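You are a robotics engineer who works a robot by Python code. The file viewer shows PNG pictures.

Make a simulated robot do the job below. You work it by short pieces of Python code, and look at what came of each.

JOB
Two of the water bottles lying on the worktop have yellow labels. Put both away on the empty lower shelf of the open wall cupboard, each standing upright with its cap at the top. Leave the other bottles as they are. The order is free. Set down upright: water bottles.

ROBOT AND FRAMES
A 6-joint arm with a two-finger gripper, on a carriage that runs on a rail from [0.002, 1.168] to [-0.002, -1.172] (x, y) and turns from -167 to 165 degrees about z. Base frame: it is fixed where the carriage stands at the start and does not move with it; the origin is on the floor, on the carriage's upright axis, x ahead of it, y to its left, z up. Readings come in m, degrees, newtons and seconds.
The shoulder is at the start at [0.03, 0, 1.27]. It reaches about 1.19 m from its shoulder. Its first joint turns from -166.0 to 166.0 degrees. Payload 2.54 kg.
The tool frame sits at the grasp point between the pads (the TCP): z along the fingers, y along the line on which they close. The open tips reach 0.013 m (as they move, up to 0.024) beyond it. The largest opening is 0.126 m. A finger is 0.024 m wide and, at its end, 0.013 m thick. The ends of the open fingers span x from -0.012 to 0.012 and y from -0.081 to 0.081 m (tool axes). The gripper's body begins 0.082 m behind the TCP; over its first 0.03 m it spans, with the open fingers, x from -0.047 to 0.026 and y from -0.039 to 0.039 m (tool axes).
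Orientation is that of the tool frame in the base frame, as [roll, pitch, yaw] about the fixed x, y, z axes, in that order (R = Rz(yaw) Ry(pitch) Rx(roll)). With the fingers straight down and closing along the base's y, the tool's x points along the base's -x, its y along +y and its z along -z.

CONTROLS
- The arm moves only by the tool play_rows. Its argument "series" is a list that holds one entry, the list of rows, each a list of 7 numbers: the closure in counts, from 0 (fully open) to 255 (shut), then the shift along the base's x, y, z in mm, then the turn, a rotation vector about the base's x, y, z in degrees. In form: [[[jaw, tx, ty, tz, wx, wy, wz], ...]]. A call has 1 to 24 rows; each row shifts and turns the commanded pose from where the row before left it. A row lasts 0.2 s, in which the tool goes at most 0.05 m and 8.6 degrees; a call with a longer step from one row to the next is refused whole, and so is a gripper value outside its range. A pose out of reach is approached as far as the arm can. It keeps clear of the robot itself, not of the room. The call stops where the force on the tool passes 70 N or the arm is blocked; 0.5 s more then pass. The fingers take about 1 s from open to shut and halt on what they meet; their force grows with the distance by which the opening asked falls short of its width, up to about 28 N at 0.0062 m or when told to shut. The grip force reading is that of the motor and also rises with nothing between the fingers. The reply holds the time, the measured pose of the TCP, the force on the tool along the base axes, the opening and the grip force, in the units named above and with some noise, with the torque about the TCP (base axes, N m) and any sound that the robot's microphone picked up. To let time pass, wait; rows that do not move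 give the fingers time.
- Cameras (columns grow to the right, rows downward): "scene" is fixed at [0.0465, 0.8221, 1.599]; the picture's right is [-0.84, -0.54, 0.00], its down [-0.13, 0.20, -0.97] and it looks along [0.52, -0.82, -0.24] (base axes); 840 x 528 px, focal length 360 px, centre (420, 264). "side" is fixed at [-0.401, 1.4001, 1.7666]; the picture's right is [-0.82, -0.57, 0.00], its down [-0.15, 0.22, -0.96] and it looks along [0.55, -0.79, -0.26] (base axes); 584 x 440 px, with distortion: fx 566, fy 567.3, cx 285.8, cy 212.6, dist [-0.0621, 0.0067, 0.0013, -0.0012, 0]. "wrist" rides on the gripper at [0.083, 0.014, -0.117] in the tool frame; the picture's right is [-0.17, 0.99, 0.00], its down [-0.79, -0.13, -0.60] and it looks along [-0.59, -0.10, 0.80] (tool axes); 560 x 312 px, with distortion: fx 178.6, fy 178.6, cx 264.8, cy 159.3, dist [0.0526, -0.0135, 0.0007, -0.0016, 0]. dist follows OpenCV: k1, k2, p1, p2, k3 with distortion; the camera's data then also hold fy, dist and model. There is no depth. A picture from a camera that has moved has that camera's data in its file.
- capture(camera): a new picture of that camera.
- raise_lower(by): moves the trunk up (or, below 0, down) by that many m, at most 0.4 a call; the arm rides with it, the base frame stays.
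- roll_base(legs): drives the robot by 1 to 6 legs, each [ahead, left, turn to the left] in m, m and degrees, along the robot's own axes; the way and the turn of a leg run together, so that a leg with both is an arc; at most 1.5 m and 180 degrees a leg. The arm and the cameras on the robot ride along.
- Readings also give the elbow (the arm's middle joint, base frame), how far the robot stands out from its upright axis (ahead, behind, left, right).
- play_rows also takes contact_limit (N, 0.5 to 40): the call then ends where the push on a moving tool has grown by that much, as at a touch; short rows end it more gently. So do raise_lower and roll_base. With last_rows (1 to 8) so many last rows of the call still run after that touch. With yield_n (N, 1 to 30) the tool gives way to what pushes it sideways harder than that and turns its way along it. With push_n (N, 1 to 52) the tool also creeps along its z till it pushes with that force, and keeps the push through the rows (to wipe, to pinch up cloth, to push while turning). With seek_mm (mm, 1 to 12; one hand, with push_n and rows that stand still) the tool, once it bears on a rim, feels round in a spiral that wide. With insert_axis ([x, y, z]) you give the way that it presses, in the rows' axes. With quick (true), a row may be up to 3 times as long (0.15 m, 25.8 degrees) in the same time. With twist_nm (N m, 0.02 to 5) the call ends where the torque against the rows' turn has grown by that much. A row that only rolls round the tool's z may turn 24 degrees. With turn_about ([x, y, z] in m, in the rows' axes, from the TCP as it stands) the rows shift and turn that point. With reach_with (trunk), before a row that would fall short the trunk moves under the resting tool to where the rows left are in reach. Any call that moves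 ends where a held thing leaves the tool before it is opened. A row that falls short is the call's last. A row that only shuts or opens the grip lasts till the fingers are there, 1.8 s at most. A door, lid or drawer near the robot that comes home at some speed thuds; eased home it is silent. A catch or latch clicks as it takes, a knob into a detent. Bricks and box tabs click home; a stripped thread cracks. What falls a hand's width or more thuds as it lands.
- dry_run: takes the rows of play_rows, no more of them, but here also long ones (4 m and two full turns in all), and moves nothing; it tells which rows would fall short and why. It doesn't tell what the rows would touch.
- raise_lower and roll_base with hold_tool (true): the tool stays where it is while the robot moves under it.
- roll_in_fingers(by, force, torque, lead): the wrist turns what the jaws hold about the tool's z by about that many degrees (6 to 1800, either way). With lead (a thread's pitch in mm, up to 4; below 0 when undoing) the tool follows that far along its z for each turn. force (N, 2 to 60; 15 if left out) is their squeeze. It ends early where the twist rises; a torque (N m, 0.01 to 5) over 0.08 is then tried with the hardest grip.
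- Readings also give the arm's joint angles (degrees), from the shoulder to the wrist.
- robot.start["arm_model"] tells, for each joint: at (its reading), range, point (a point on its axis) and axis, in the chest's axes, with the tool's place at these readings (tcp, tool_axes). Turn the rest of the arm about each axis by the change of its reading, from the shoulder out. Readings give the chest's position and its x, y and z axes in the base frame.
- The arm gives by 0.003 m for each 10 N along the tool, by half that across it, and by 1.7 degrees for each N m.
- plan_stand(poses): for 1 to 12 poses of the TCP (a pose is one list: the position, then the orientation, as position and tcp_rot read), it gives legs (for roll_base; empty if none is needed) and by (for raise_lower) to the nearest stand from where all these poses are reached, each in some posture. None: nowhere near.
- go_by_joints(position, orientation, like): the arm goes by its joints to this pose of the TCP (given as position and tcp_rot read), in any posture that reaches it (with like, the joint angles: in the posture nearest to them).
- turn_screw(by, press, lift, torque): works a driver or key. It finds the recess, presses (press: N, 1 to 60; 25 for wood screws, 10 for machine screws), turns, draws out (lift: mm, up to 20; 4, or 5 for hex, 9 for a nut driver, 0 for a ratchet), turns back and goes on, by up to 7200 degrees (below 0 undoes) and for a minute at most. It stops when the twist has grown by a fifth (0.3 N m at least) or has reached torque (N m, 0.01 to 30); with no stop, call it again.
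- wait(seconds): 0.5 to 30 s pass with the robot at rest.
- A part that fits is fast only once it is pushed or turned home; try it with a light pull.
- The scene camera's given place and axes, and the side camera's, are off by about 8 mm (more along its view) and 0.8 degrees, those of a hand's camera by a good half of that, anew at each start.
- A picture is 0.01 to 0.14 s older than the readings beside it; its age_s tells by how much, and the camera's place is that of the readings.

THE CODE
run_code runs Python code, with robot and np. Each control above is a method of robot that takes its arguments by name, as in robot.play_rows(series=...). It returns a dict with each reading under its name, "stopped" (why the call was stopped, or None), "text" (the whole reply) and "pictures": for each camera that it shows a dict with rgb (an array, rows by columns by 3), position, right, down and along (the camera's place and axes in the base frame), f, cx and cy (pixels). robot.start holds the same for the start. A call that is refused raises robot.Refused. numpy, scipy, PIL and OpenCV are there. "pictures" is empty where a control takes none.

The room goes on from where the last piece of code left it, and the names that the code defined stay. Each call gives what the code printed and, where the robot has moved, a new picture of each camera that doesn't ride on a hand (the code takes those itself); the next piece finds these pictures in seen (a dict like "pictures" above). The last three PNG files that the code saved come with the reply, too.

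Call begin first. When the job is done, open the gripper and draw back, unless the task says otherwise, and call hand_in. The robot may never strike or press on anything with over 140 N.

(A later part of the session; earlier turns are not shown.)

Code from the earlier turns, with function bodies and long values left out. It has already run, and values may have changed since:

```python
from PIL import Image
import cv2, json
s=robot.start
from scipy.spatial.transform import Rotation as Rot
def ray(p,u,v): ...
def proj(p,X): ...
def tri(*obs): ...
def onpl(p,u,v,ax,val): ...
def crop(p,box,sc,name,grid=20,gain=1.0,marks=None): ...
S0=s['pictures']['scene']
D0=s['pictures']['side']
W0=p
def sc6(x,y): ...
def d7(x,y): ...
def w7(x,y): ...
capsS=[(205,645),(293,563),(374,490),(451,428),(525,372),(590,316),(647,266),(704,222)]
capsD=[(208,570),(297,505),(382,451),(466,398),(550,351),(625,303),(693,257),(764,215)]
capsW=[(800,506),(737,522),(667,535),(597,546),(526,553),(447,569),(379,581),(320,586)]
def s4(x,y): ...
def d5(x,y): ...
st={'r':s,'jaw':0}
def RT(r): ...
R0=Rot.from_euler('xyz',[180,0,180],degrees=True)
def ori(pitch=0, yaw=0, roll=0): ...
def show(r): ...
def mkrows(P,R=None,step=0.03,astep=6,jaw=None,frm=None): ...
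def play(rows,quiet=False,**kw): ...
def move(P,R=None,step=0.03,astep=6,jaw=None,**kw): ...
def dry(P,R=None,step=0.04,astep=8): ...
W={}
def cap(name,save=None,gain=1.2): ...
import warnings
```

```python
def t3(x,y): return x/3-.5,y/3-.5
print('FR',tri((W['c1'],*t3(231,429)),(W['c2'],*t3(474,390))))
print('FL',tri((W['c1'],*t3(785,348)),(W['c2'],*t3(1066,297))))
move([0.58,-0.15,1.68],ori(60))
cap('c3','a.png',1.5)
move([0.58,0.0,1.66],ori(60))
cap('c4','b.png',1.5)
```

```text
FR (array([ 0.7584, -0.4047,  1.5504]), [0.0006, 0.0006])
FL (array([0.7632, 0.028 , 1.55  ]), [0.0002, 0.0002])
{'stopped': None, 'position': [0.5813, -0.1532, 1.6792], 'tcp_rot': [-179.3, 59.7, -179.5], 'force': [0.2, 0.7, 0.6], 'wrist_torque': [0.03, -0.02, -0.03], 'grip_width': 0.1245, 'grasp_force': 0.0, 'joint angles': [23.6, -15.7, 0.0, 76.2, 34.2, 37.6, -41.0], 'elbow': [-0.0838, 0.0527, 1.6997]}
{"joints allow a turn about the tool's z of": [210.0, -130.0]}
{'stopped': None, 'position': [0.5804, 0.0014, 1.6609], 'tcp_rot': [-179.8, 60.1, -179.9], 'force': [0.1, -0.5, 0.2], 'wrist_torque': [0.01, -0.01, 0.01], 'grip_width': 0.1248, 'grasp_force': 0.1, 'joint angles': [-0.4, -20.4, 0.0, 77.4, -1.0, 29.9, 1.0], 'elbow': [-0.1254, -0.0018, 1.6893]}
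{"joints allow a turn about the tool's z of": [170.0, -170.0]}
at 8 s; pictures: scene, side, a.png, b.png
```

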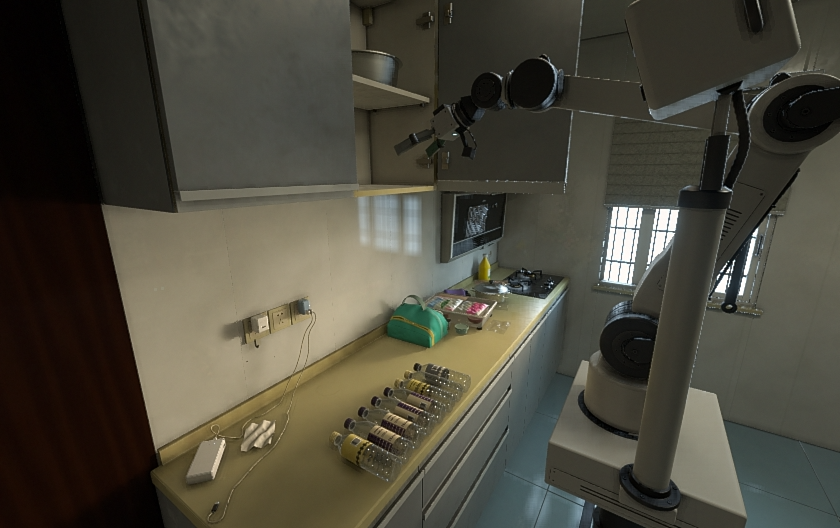

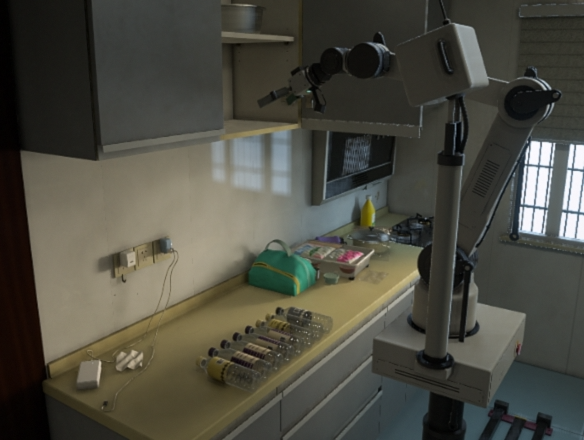

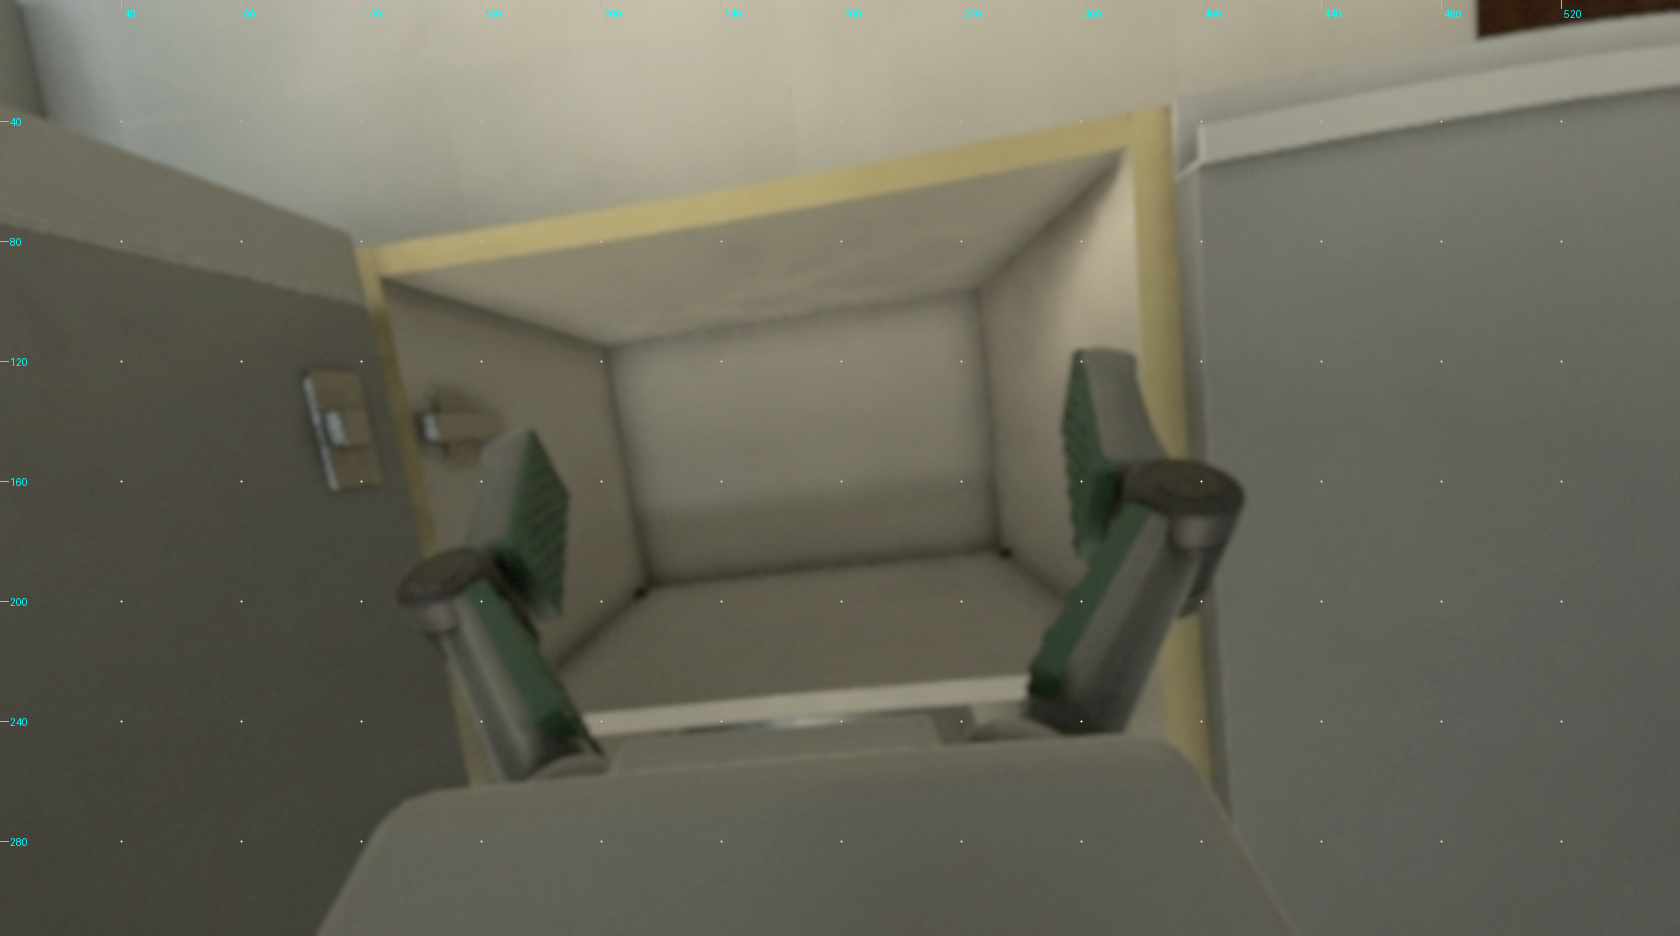

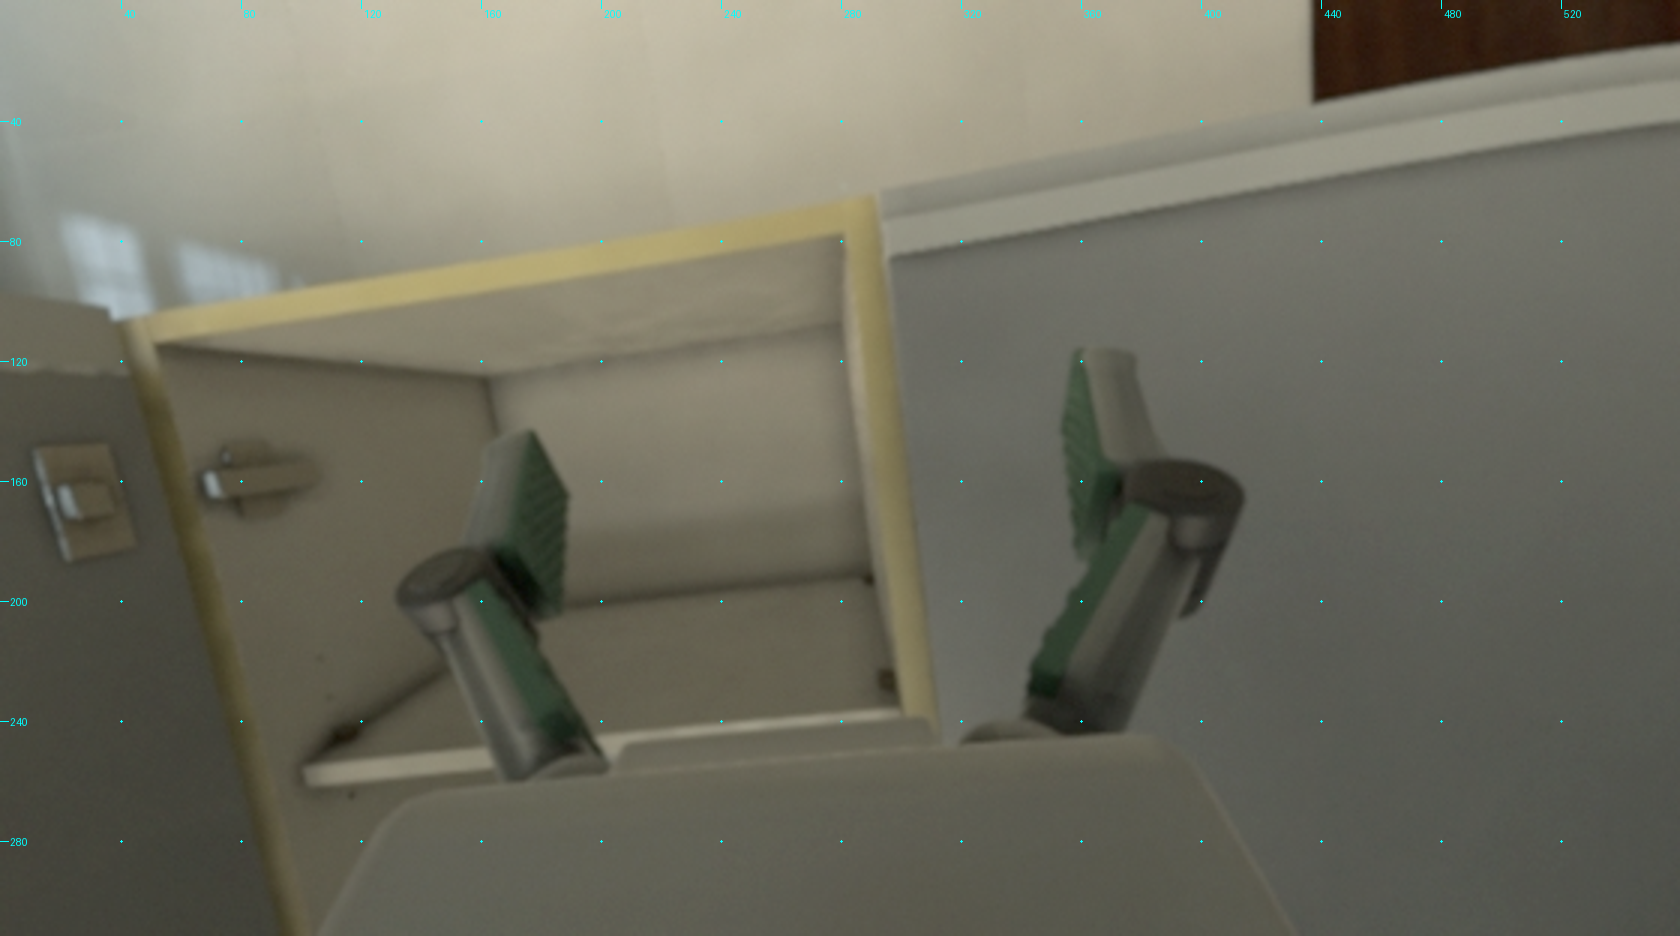

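```python
print('FR',tri((W['c1'],*t3(231,429)),(W['c2'],*t3(474,390)),(W['c3'],*t3(381,276)),(W['c4'],*t3(156,344))))
print('FL',tri((W['c1'],*t3(785,348)),(W['c2'],*t3(1066,297)),(W['c3'],*t3(1129,148)),(W['c4'],*t3(845,232))))
print('BR',tri((W['c2'],*t3(641,499)),(W['c3'],*t3(608,346)),(W['c4'],*t3(487,377))))
print('BL',tri((W['c2'],*t3(979,457)),(W['c3'],*t3(978,289))))
print('upper front R under',tri((W['c1'],*t3(147,878)),(W['c4'],*t3(304,766))))
print(onpl(W['c1'],*t3(147,878),1,-0.405),onpl(W['c4'],*t3(304,766),1,-0.405))
print('upper back R', onpl(W['c3'],*t3(650,584),1,-0.405))
move([0.50,0.0,1.40],ori(10))
move([0.62,0.0,1.10],ori(-10))
cap('b1','a.png',1.2)
```

```text
FR (array([ 0.7628, -0.4072,  1.5473]), [0.0024, 0.0012, 0.0018, 0.0017])
FL (array([0.764 , 0.0288, 1.5487]), [0.001, 0.0009, 0.001, 0.0019])
BR (array([ 1.0796, -0.4087,  1.5463]), [0.0031, 0.0034, 0.0013])
BL (array([1.0851, 0.0298, 1.5493]), [0.001, 0.001])
upper front R under (array([ 0.7865, -0.4136,  1.8501]), [0.0022, 0.0022])
[ 0.7773 -0.405   1.8488] [ 0.7822 -0.405   1.8462]
upper back R [ 1.0799 -0.405   1.8447]
{'stopped': None, 'position': [0.5028, -0.0003, 1.4011], 'tcp_rot': [179.7, 10.2, 179.8], 'force': [0.3, -0.4, 0.4], 'wrist_torque': [-0.06, 0.0, 0.02], 'grip_width': 0.1243, 'grasp_force': 0.0, 'joint angles': [0.3, -9.6, 0.0, 101.0, 0.4, 79.9, -0.2], 'elbow': [-0.0471, -0.0021, 1.7095]}
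{"joints allow a turn about the tool's z of": [170.0, -170.0]}
{'stopped': None, 'position': [0.6176, 0.0005, 1.0973], 'tcp_rot': [-179.8, -10.1, 179.8], 'force': [-0.7, 0.1, -0.6], 'wrist_torque': [0.01, 0.0, 0.03], 'grip_width': 0.1243, 'grasp_force': 0.0, 'joint angles': [-0.2, 34.7, 0.0, 138.3, 0.0, 100.1, 0.3], 'elbow': [0.2859, 0.0031, 1.6378]}
{"joints allow a turn about the tool's z of": [170.0, -170.0]}
at 14 s; pictures: scene, side, a.png
```

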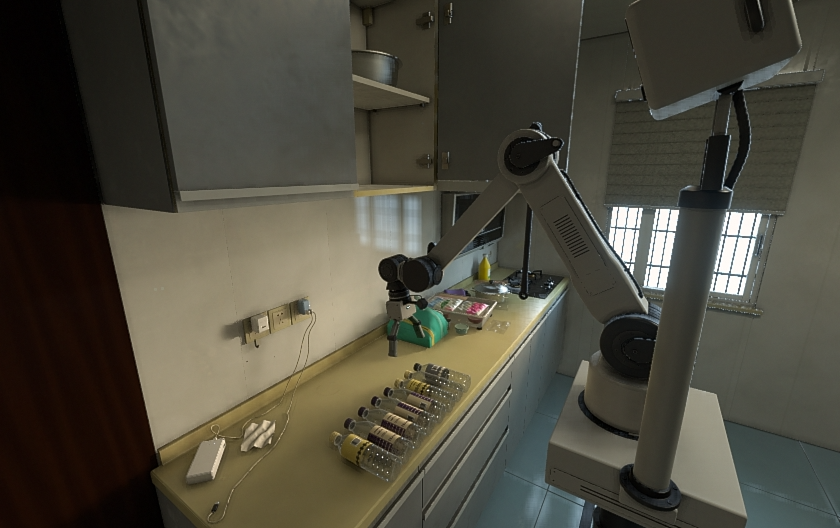

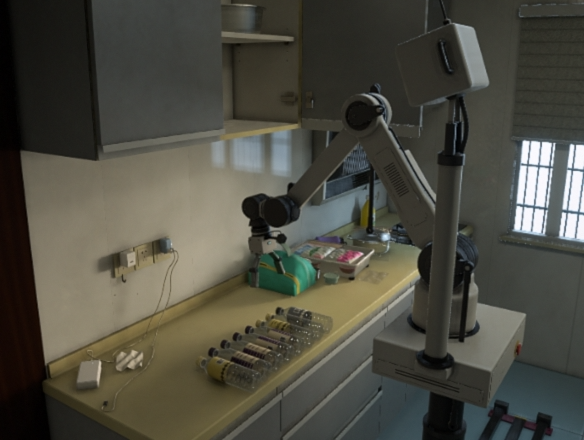

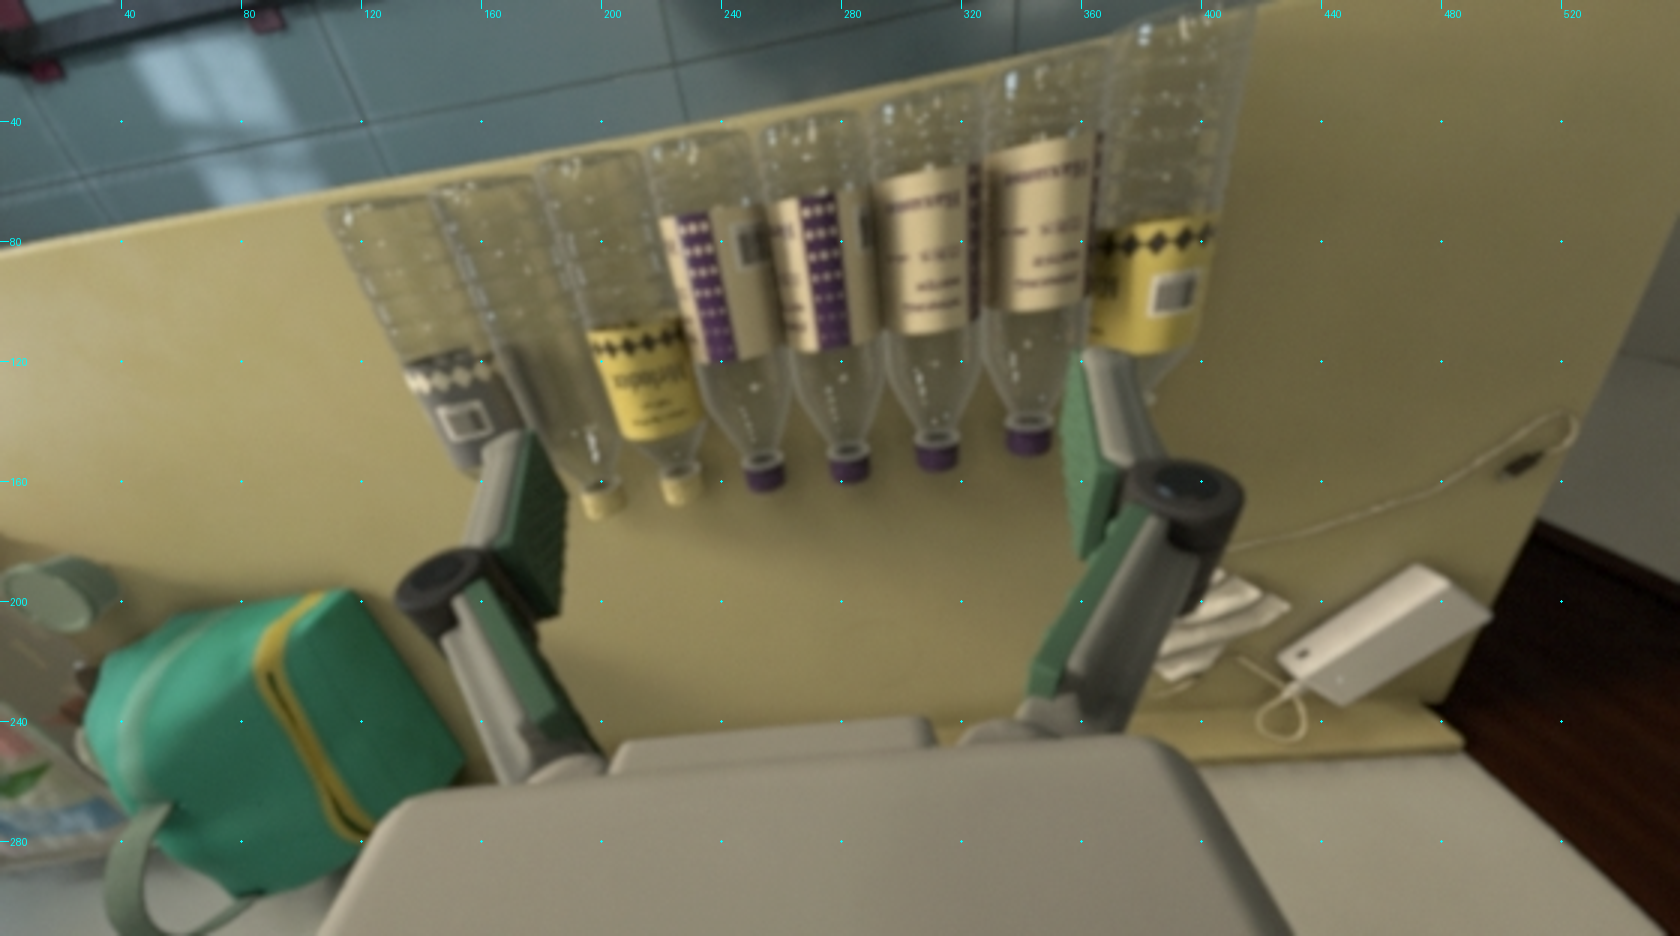

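```python
r=robot.raise_lower(by=-0.12);st['r']=r;show(r)
move([0.68,0.19,0.97],ori(-15))
cap('b2','a.png',1.2)
move([0.68,-0.13,0.97],ori(-15))
cap('b3','b.png',1.2)
```

```text
{'stopped': None, 'position': [0.6187, 0.0029, 0.9783], 'tcp_rot': [-179.8, -10.1, 179.8], 'force': [-0.3, 0.1, -0.1], 'wrist_torque': [0.01, 0.02, 0.0], 'grip_width': 0.1243, 'grasp_force': 0.0, 'joint angles': [-0.1, 34.8, 0.0, 138.4, 0.0, 100.0, 0.3], 'elbow': [0.2864, 0.001, 1.5252]}
{'stopped': None, 'position': [0.6782, 0.189, 0.9711], 'tcp_rot': [179.9, -15.2, -179.8], 'force': [-0.2, 0.1, -0.1], 'wrist_torque': [0.04, -0.05, -0.01], 'grip_width': 0.1247, 'grasp_force': 0.1, 'joint angles': [-14.9, 45.6, 0.0, 130.2, 4.0, 104.7, 15.1], 'elbow': [0.3373, 0.083, 1.4645]}
{"joints allow a turn about the tool's z of": [150.0, -180.0]}
{'stopped': None, 'position': [0.6828, -0.1299, 0.9675], 'tcp_rot': [179.6, -15.1, -179.7], 'force': [0.1, 0.4, 0.0], 'wrist_torque': [-0.01, 0.05, 0.0], 'grip_width': 0.1247, 'grasp_force': 0.0, 'joint angles': [10.5, 44.9, 0.0, 131.3, -2.5, 104.9, -11.1], 'elbow': [0.3403, -0.0562, 1.4689]}
{"joints allow a turn about the tool's z of": [180.0, -160.0]}
at 20 s; pictures: scene, side, a.png, b.png
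```

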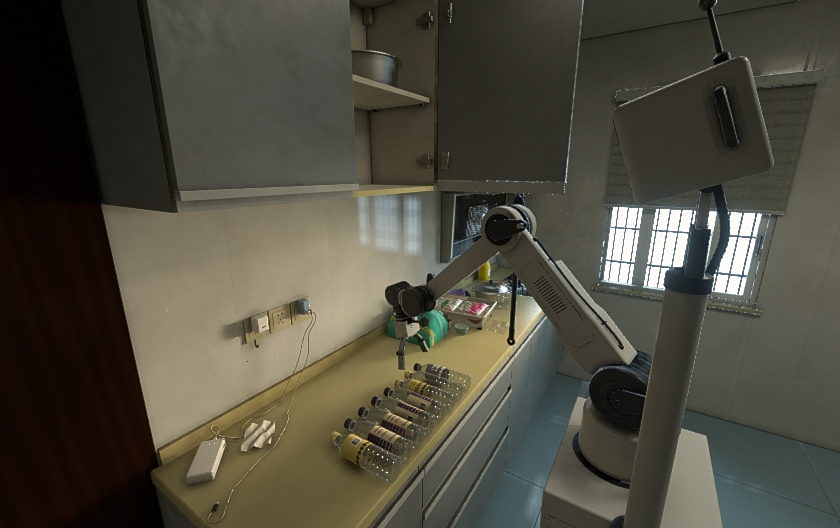

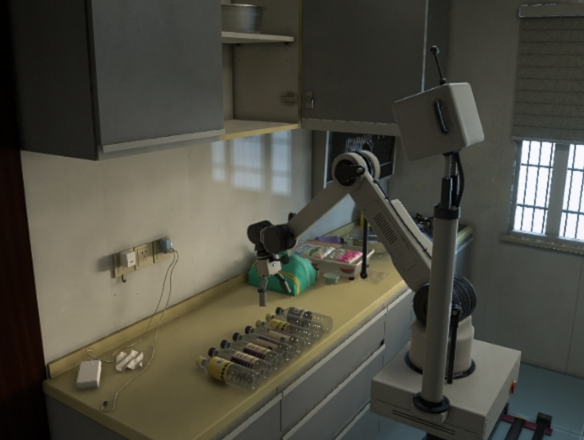

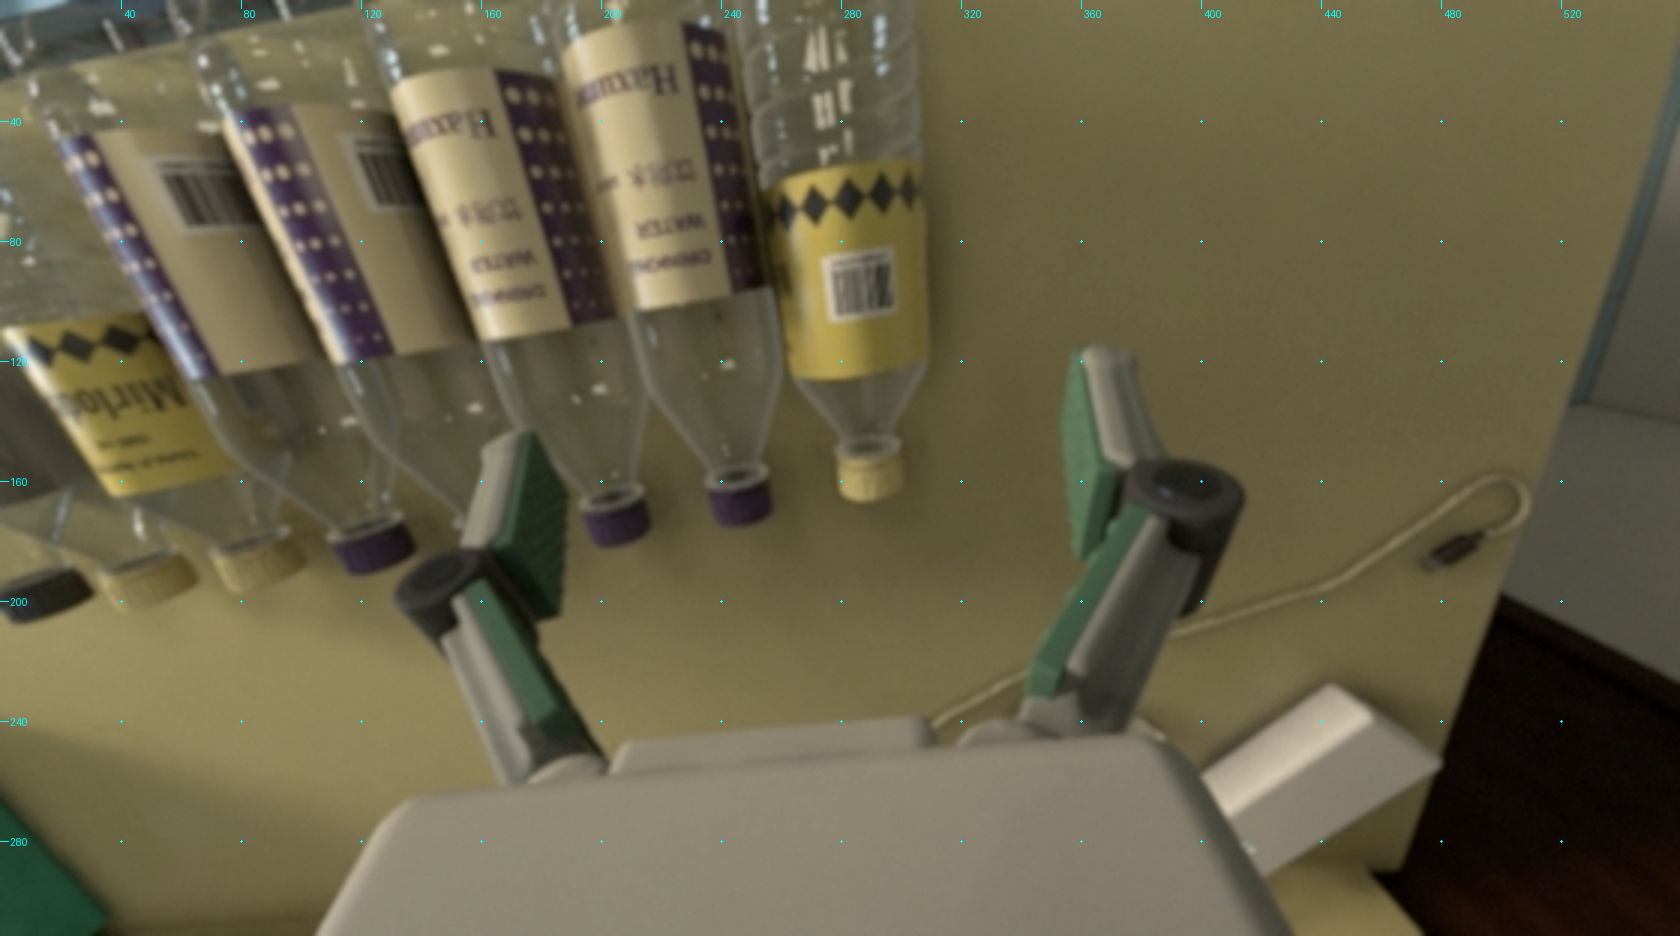

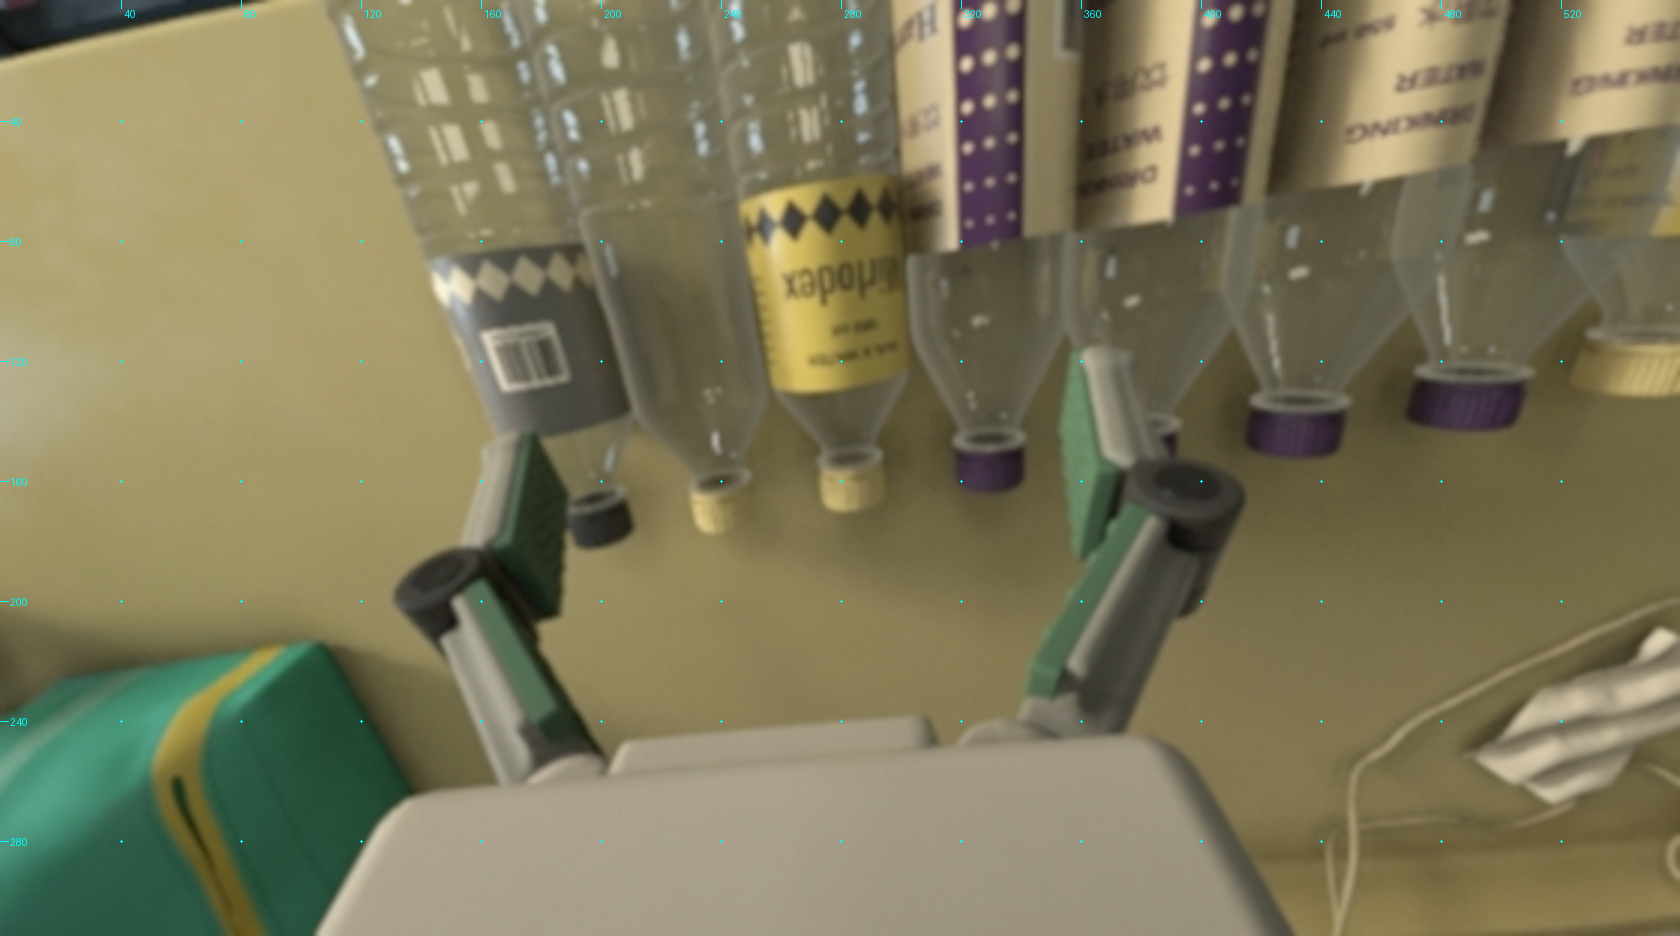

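```python
C={'blk':{'b2':(44,595),'b3':(602,523)},'nol':{'b1':(602,502),'b2':(148,583),'b3':(722,509)},'Y6':{'b1':(682,488),'b2':(260,565),'b3':(852,486)},
'P5':{'b1':(765,475),'b2':(374,548),'b3':(990,467)},'P3':{'b1':(937,455),'b2':(617,522),'b3':(1295,430)},'P2':{'b1':(1029,440),'b2':(741,502),'b3':(1466,402)},'Y1':{'b2':(870,477),'b3':(1640,368)}}
for k,o in C.items(): print(k,tri(*[(W[n],*t3(*uv)) for n,uv in o.items()]))
print('plug',tri((W['b1'],*t3(1521,464)),(W['b2'],*t3(1456,550))))
def ortho(p,z,name,xr=(0.48,1.12),yr=(-0.40,0.40),res=0.0006,gain=1.2):
    from PIL import ImageDraw
    xs=np.arange(xr[1],xr[0],-res);ys=np.arange(yr[1],yr[0],-res)
    X,Y=np.meshgrid(xs,ys,indexing='ij')
    P=np.stack([X.ravel(),Y.ravel(),np.full(X.size,z)],1)-p['position']
    zc=P@p['along'];x=P@p['right']/zc;y=P@p['down']/zc
    k1,k2,p1,p2,k3=p.get('dist',np.zeros(5));r2=x*x+y*y;g=1+k1*r2+k2*r2*r2
    u=p['f']*(x*g+2*p1*x*y+p2*(r2+2*x*x))+p['cx'];v=p.get('fy',p['f'])*(y*g+p1*(r2+2*y*y)+2*p2*x*y)+p['cy']
    u[(zc<=0)|(r2>4)]=-10
    a=cv2.remap(p['rgb'],u.reshape(X.shape).astype('f4'),v.reshape(X.shape).astype('f4'),cv2.INTER_CUBIC)
    a=(255*(a/255.)**(1/gain)).astype(np.uint8)
    im=Image.fromarray(a);d=ImageDraw.Draw(im)
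    for xx in np.arange(np.ceil(xr[0]*20)/20,xr[1],0.05):
        d.text((2,(xr[1]-xx)/res-5),'%.2f'%xx,fill='cyan')
        for yy in np.arange(np.ceil(yr[0]*20)/20,yr[1],0.05):
            a_,b_=(yr[1]-yy)/res,(xr[1]-xx)/res;d.line([a_-3,b_,a_+3,b_],fill='cyan');d.line([a_,b_-3,a_,b_+3],fill='cyan')
    for yy in np.arange(np.ceil(yr[0]*20)/20,yr[1],0.05): d.text(((yr[1]-yy)/res-12,2),'%.2f'%yy,fill='cyan')
    im.save(name)
ortho(W['b1'],0.838,'a.png');ortho(W['b2'],0.838,'b.png');ortho(W['b3'],0.838,'c.png')
```

```text
blk (array([ 0.7368, -0.2435,  0.8575]), [0.002, 0.002])
nol (array([ 0.7375, -0.1819,  0.8572]), [0.0014, 0.0018, 0.0026])
Y6 (array([ 0.7349, -0.1154,  0.8575]), [0.0016, 0.0013, 0.0021])
P5 (array([ 0.7332, -0.0492,  0.859 ]), [0.0014, 0.0014, 0.0024])
P3 (array([0.7357, 0.0813, 0.8591]), [0.0013, 0.0009, 0.0014])
P2 (array([0.7336, 0.147 , 0.859 ]), [0.0011, 0.0009, 0.001])
Y1 (array([0.7293, 0.2133, 0.8583]), [0.0004, 0.0004])
plug (array([0.8319, 0.5271, 0.818 ]), [0.0006, 0.0006])
at 20 s; pictures: a.png, b.png, c.png
```

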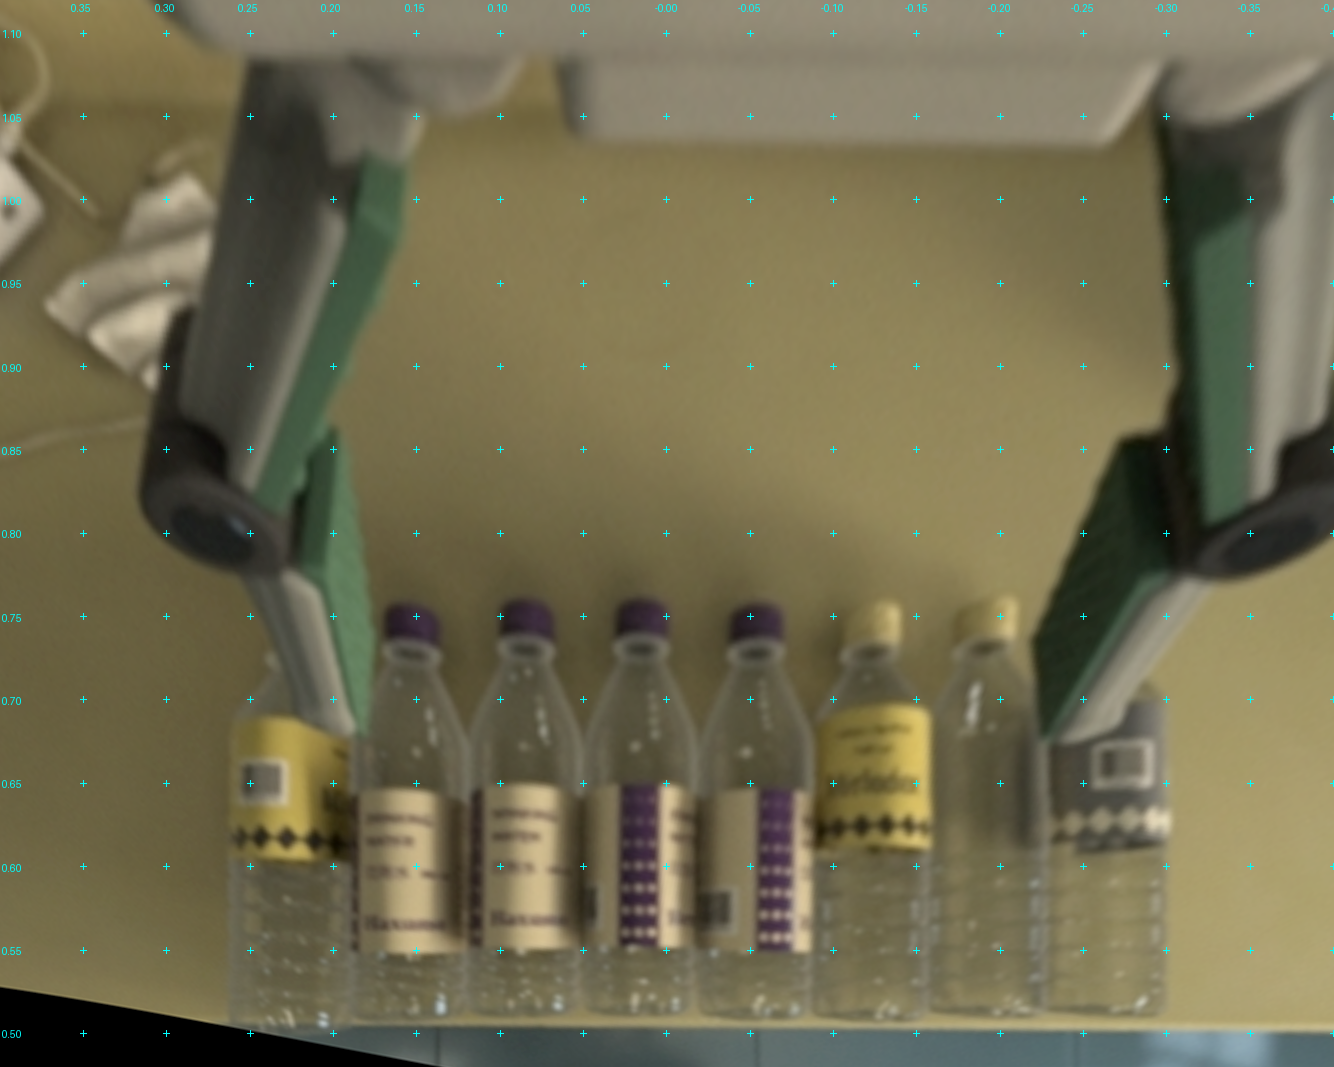

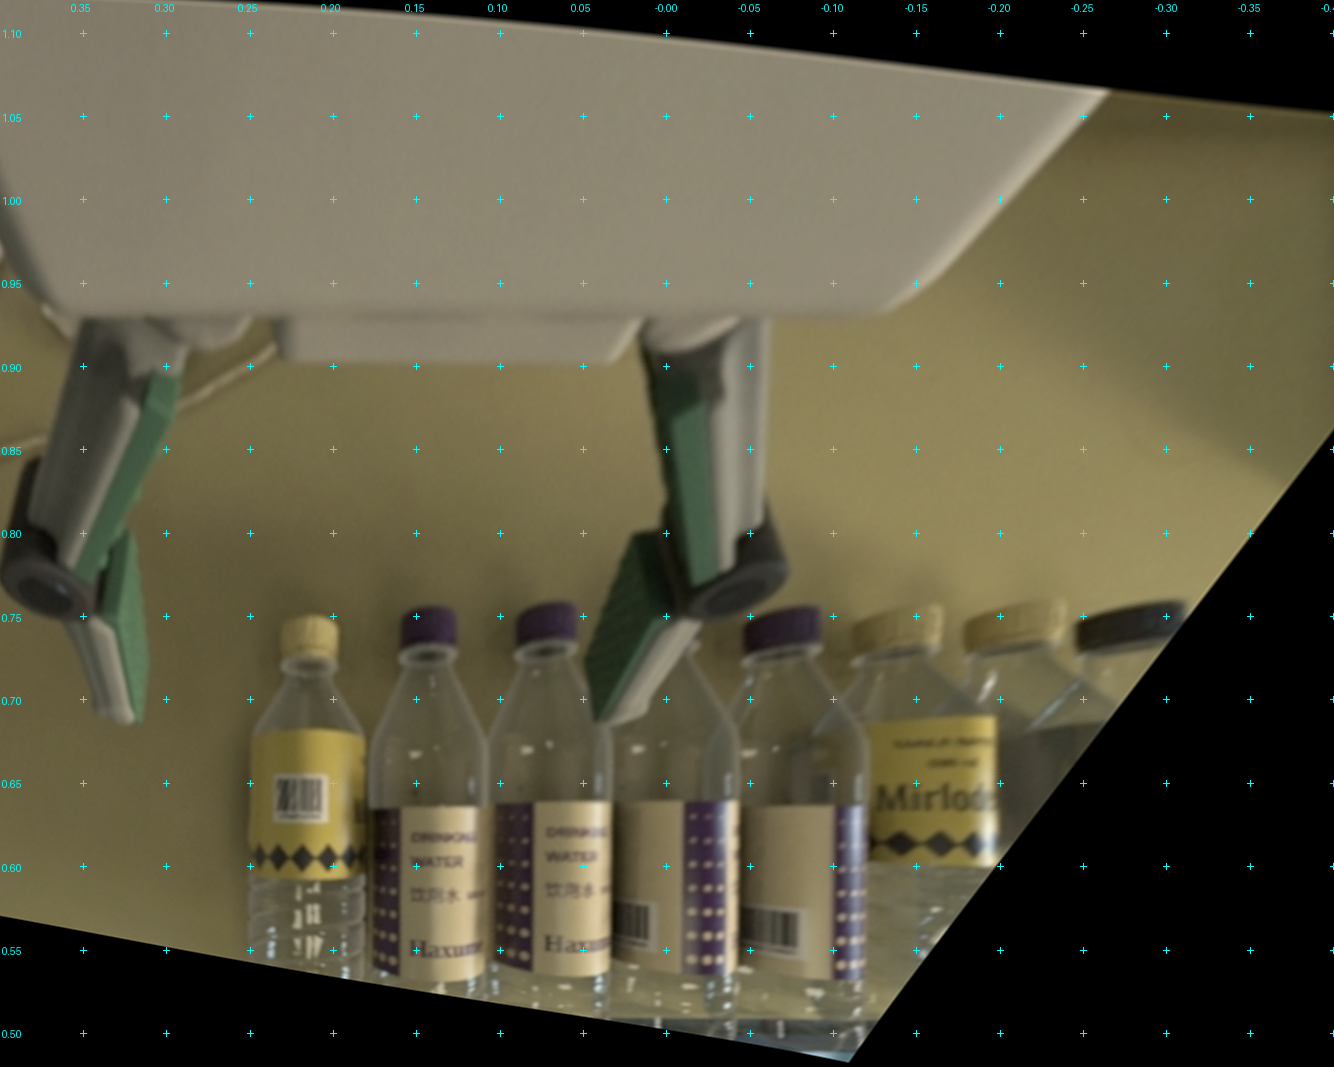

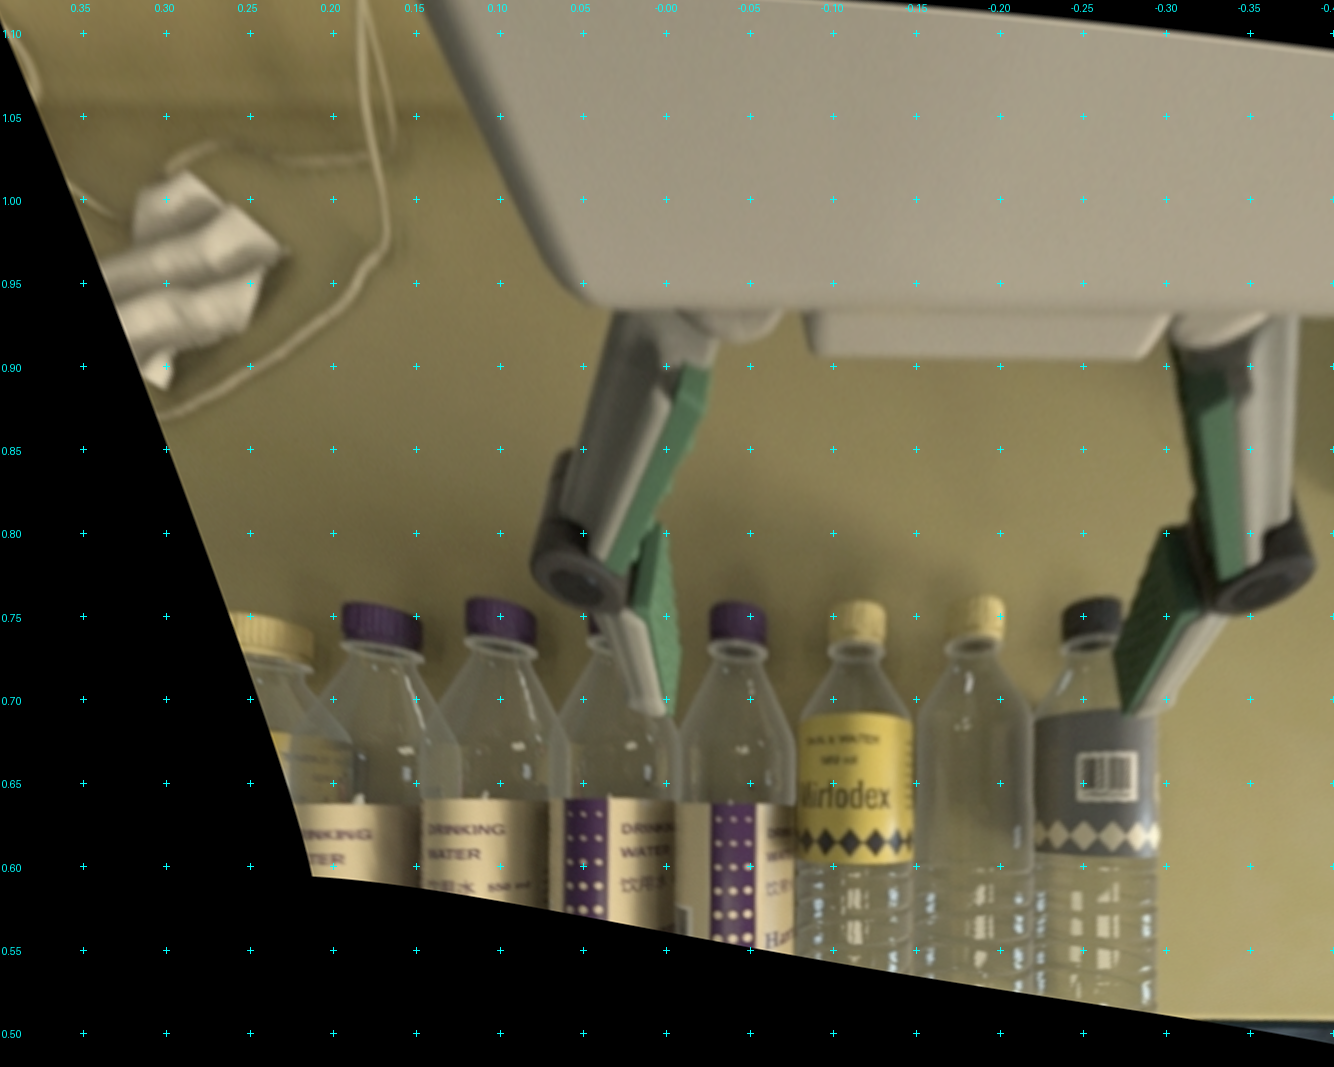

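```python
move([0.735,0.213,0.93],ori(0),jaw=255)
play([[255,0,0,0,0,0,0]]*2)
cap('shut');crop(W['shut'],(200,60,360,240),6,'a.png',grid=10,marks=proj(W['shut'],[W['shut']['tcp']+W['shut']['R'].apply(o) for o in [(0,0,0),(0.012,0,0.024),(-0.012,0,0.024),(0.012,0,0)]]))
play([[154,0,0,0,0,0,0]]*3)
cap('h1');crop(W['h1'],(180,20,380,240),5,'b.png',grid=10)
ortho(W['h1'],0.85,'c.png',xr=(0.55,0.9),yr=(0.05,0.35),res=0.0003)
```

```text
{'stopped': None, 'position': [0.7344, 0.2145, 0.9301], 'tcp_rot': [-179.7, 0.1, 179.8], 'force': [-0.1, -0.3, -0.6], 'wrist_torque': [0.02, -0.03, -0.02], 'grip_width': 0.0, 'grasp_force': 19.8, 'joint angles': [-17.0, 48.4, 0.0, 133.2, -0.2, 89.9, 17.2], 'elbow': [0.3478, 0.0986, 1.4499]}
{"joints allow a turn about the tool's z of": [150.0, -190.0]}
{'stopped': None, 'position': [0.7341, 0.2143, 0.9302], 'tcp_rot': [-179.8, 0.1, 179.8], 'force': [-0.8, 0.0, -0.1], 'wrist_torque': [0.01, 0.0, 0.01], 'grip_width': 0.0, 'grasp_force': 20.1, 'joint angles': [-16.9, 48.4, 0.0, 133.2, -0.1, 89.8, 17.2], 'elbow': [0.3485, 0.1002, 1.4475]}
{'mean force': [-0.11, -0.16, 0.11], "joints allow a turn about the tool's z of": [150.0, -190.0]}
{'stopped': None, 'position': [0.7341, 0.2142, 0.9302], 'tcp_rot': [-179.8, 0.1, 179.8], 'force': [0.6, 0.0, 0.5], 'wrist_torque': [0.0, -0.03, 0.03], 'grip_width': 0.0486, 'grasp_force': 0.1, 'joint angles': [-16.9, 48.3, 0.0, 133.2, -0.1, 89.8, 17.2], 'elbow': [0.3485, 0.1002, 1.4475]}
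{'mean force': [0.09, 0.26, 0.06], "joints allow a turn about the tool's z of": [150.0, -190.0]}
at 25 s; pictures: scene, side, a.png, b.png, c.png
```

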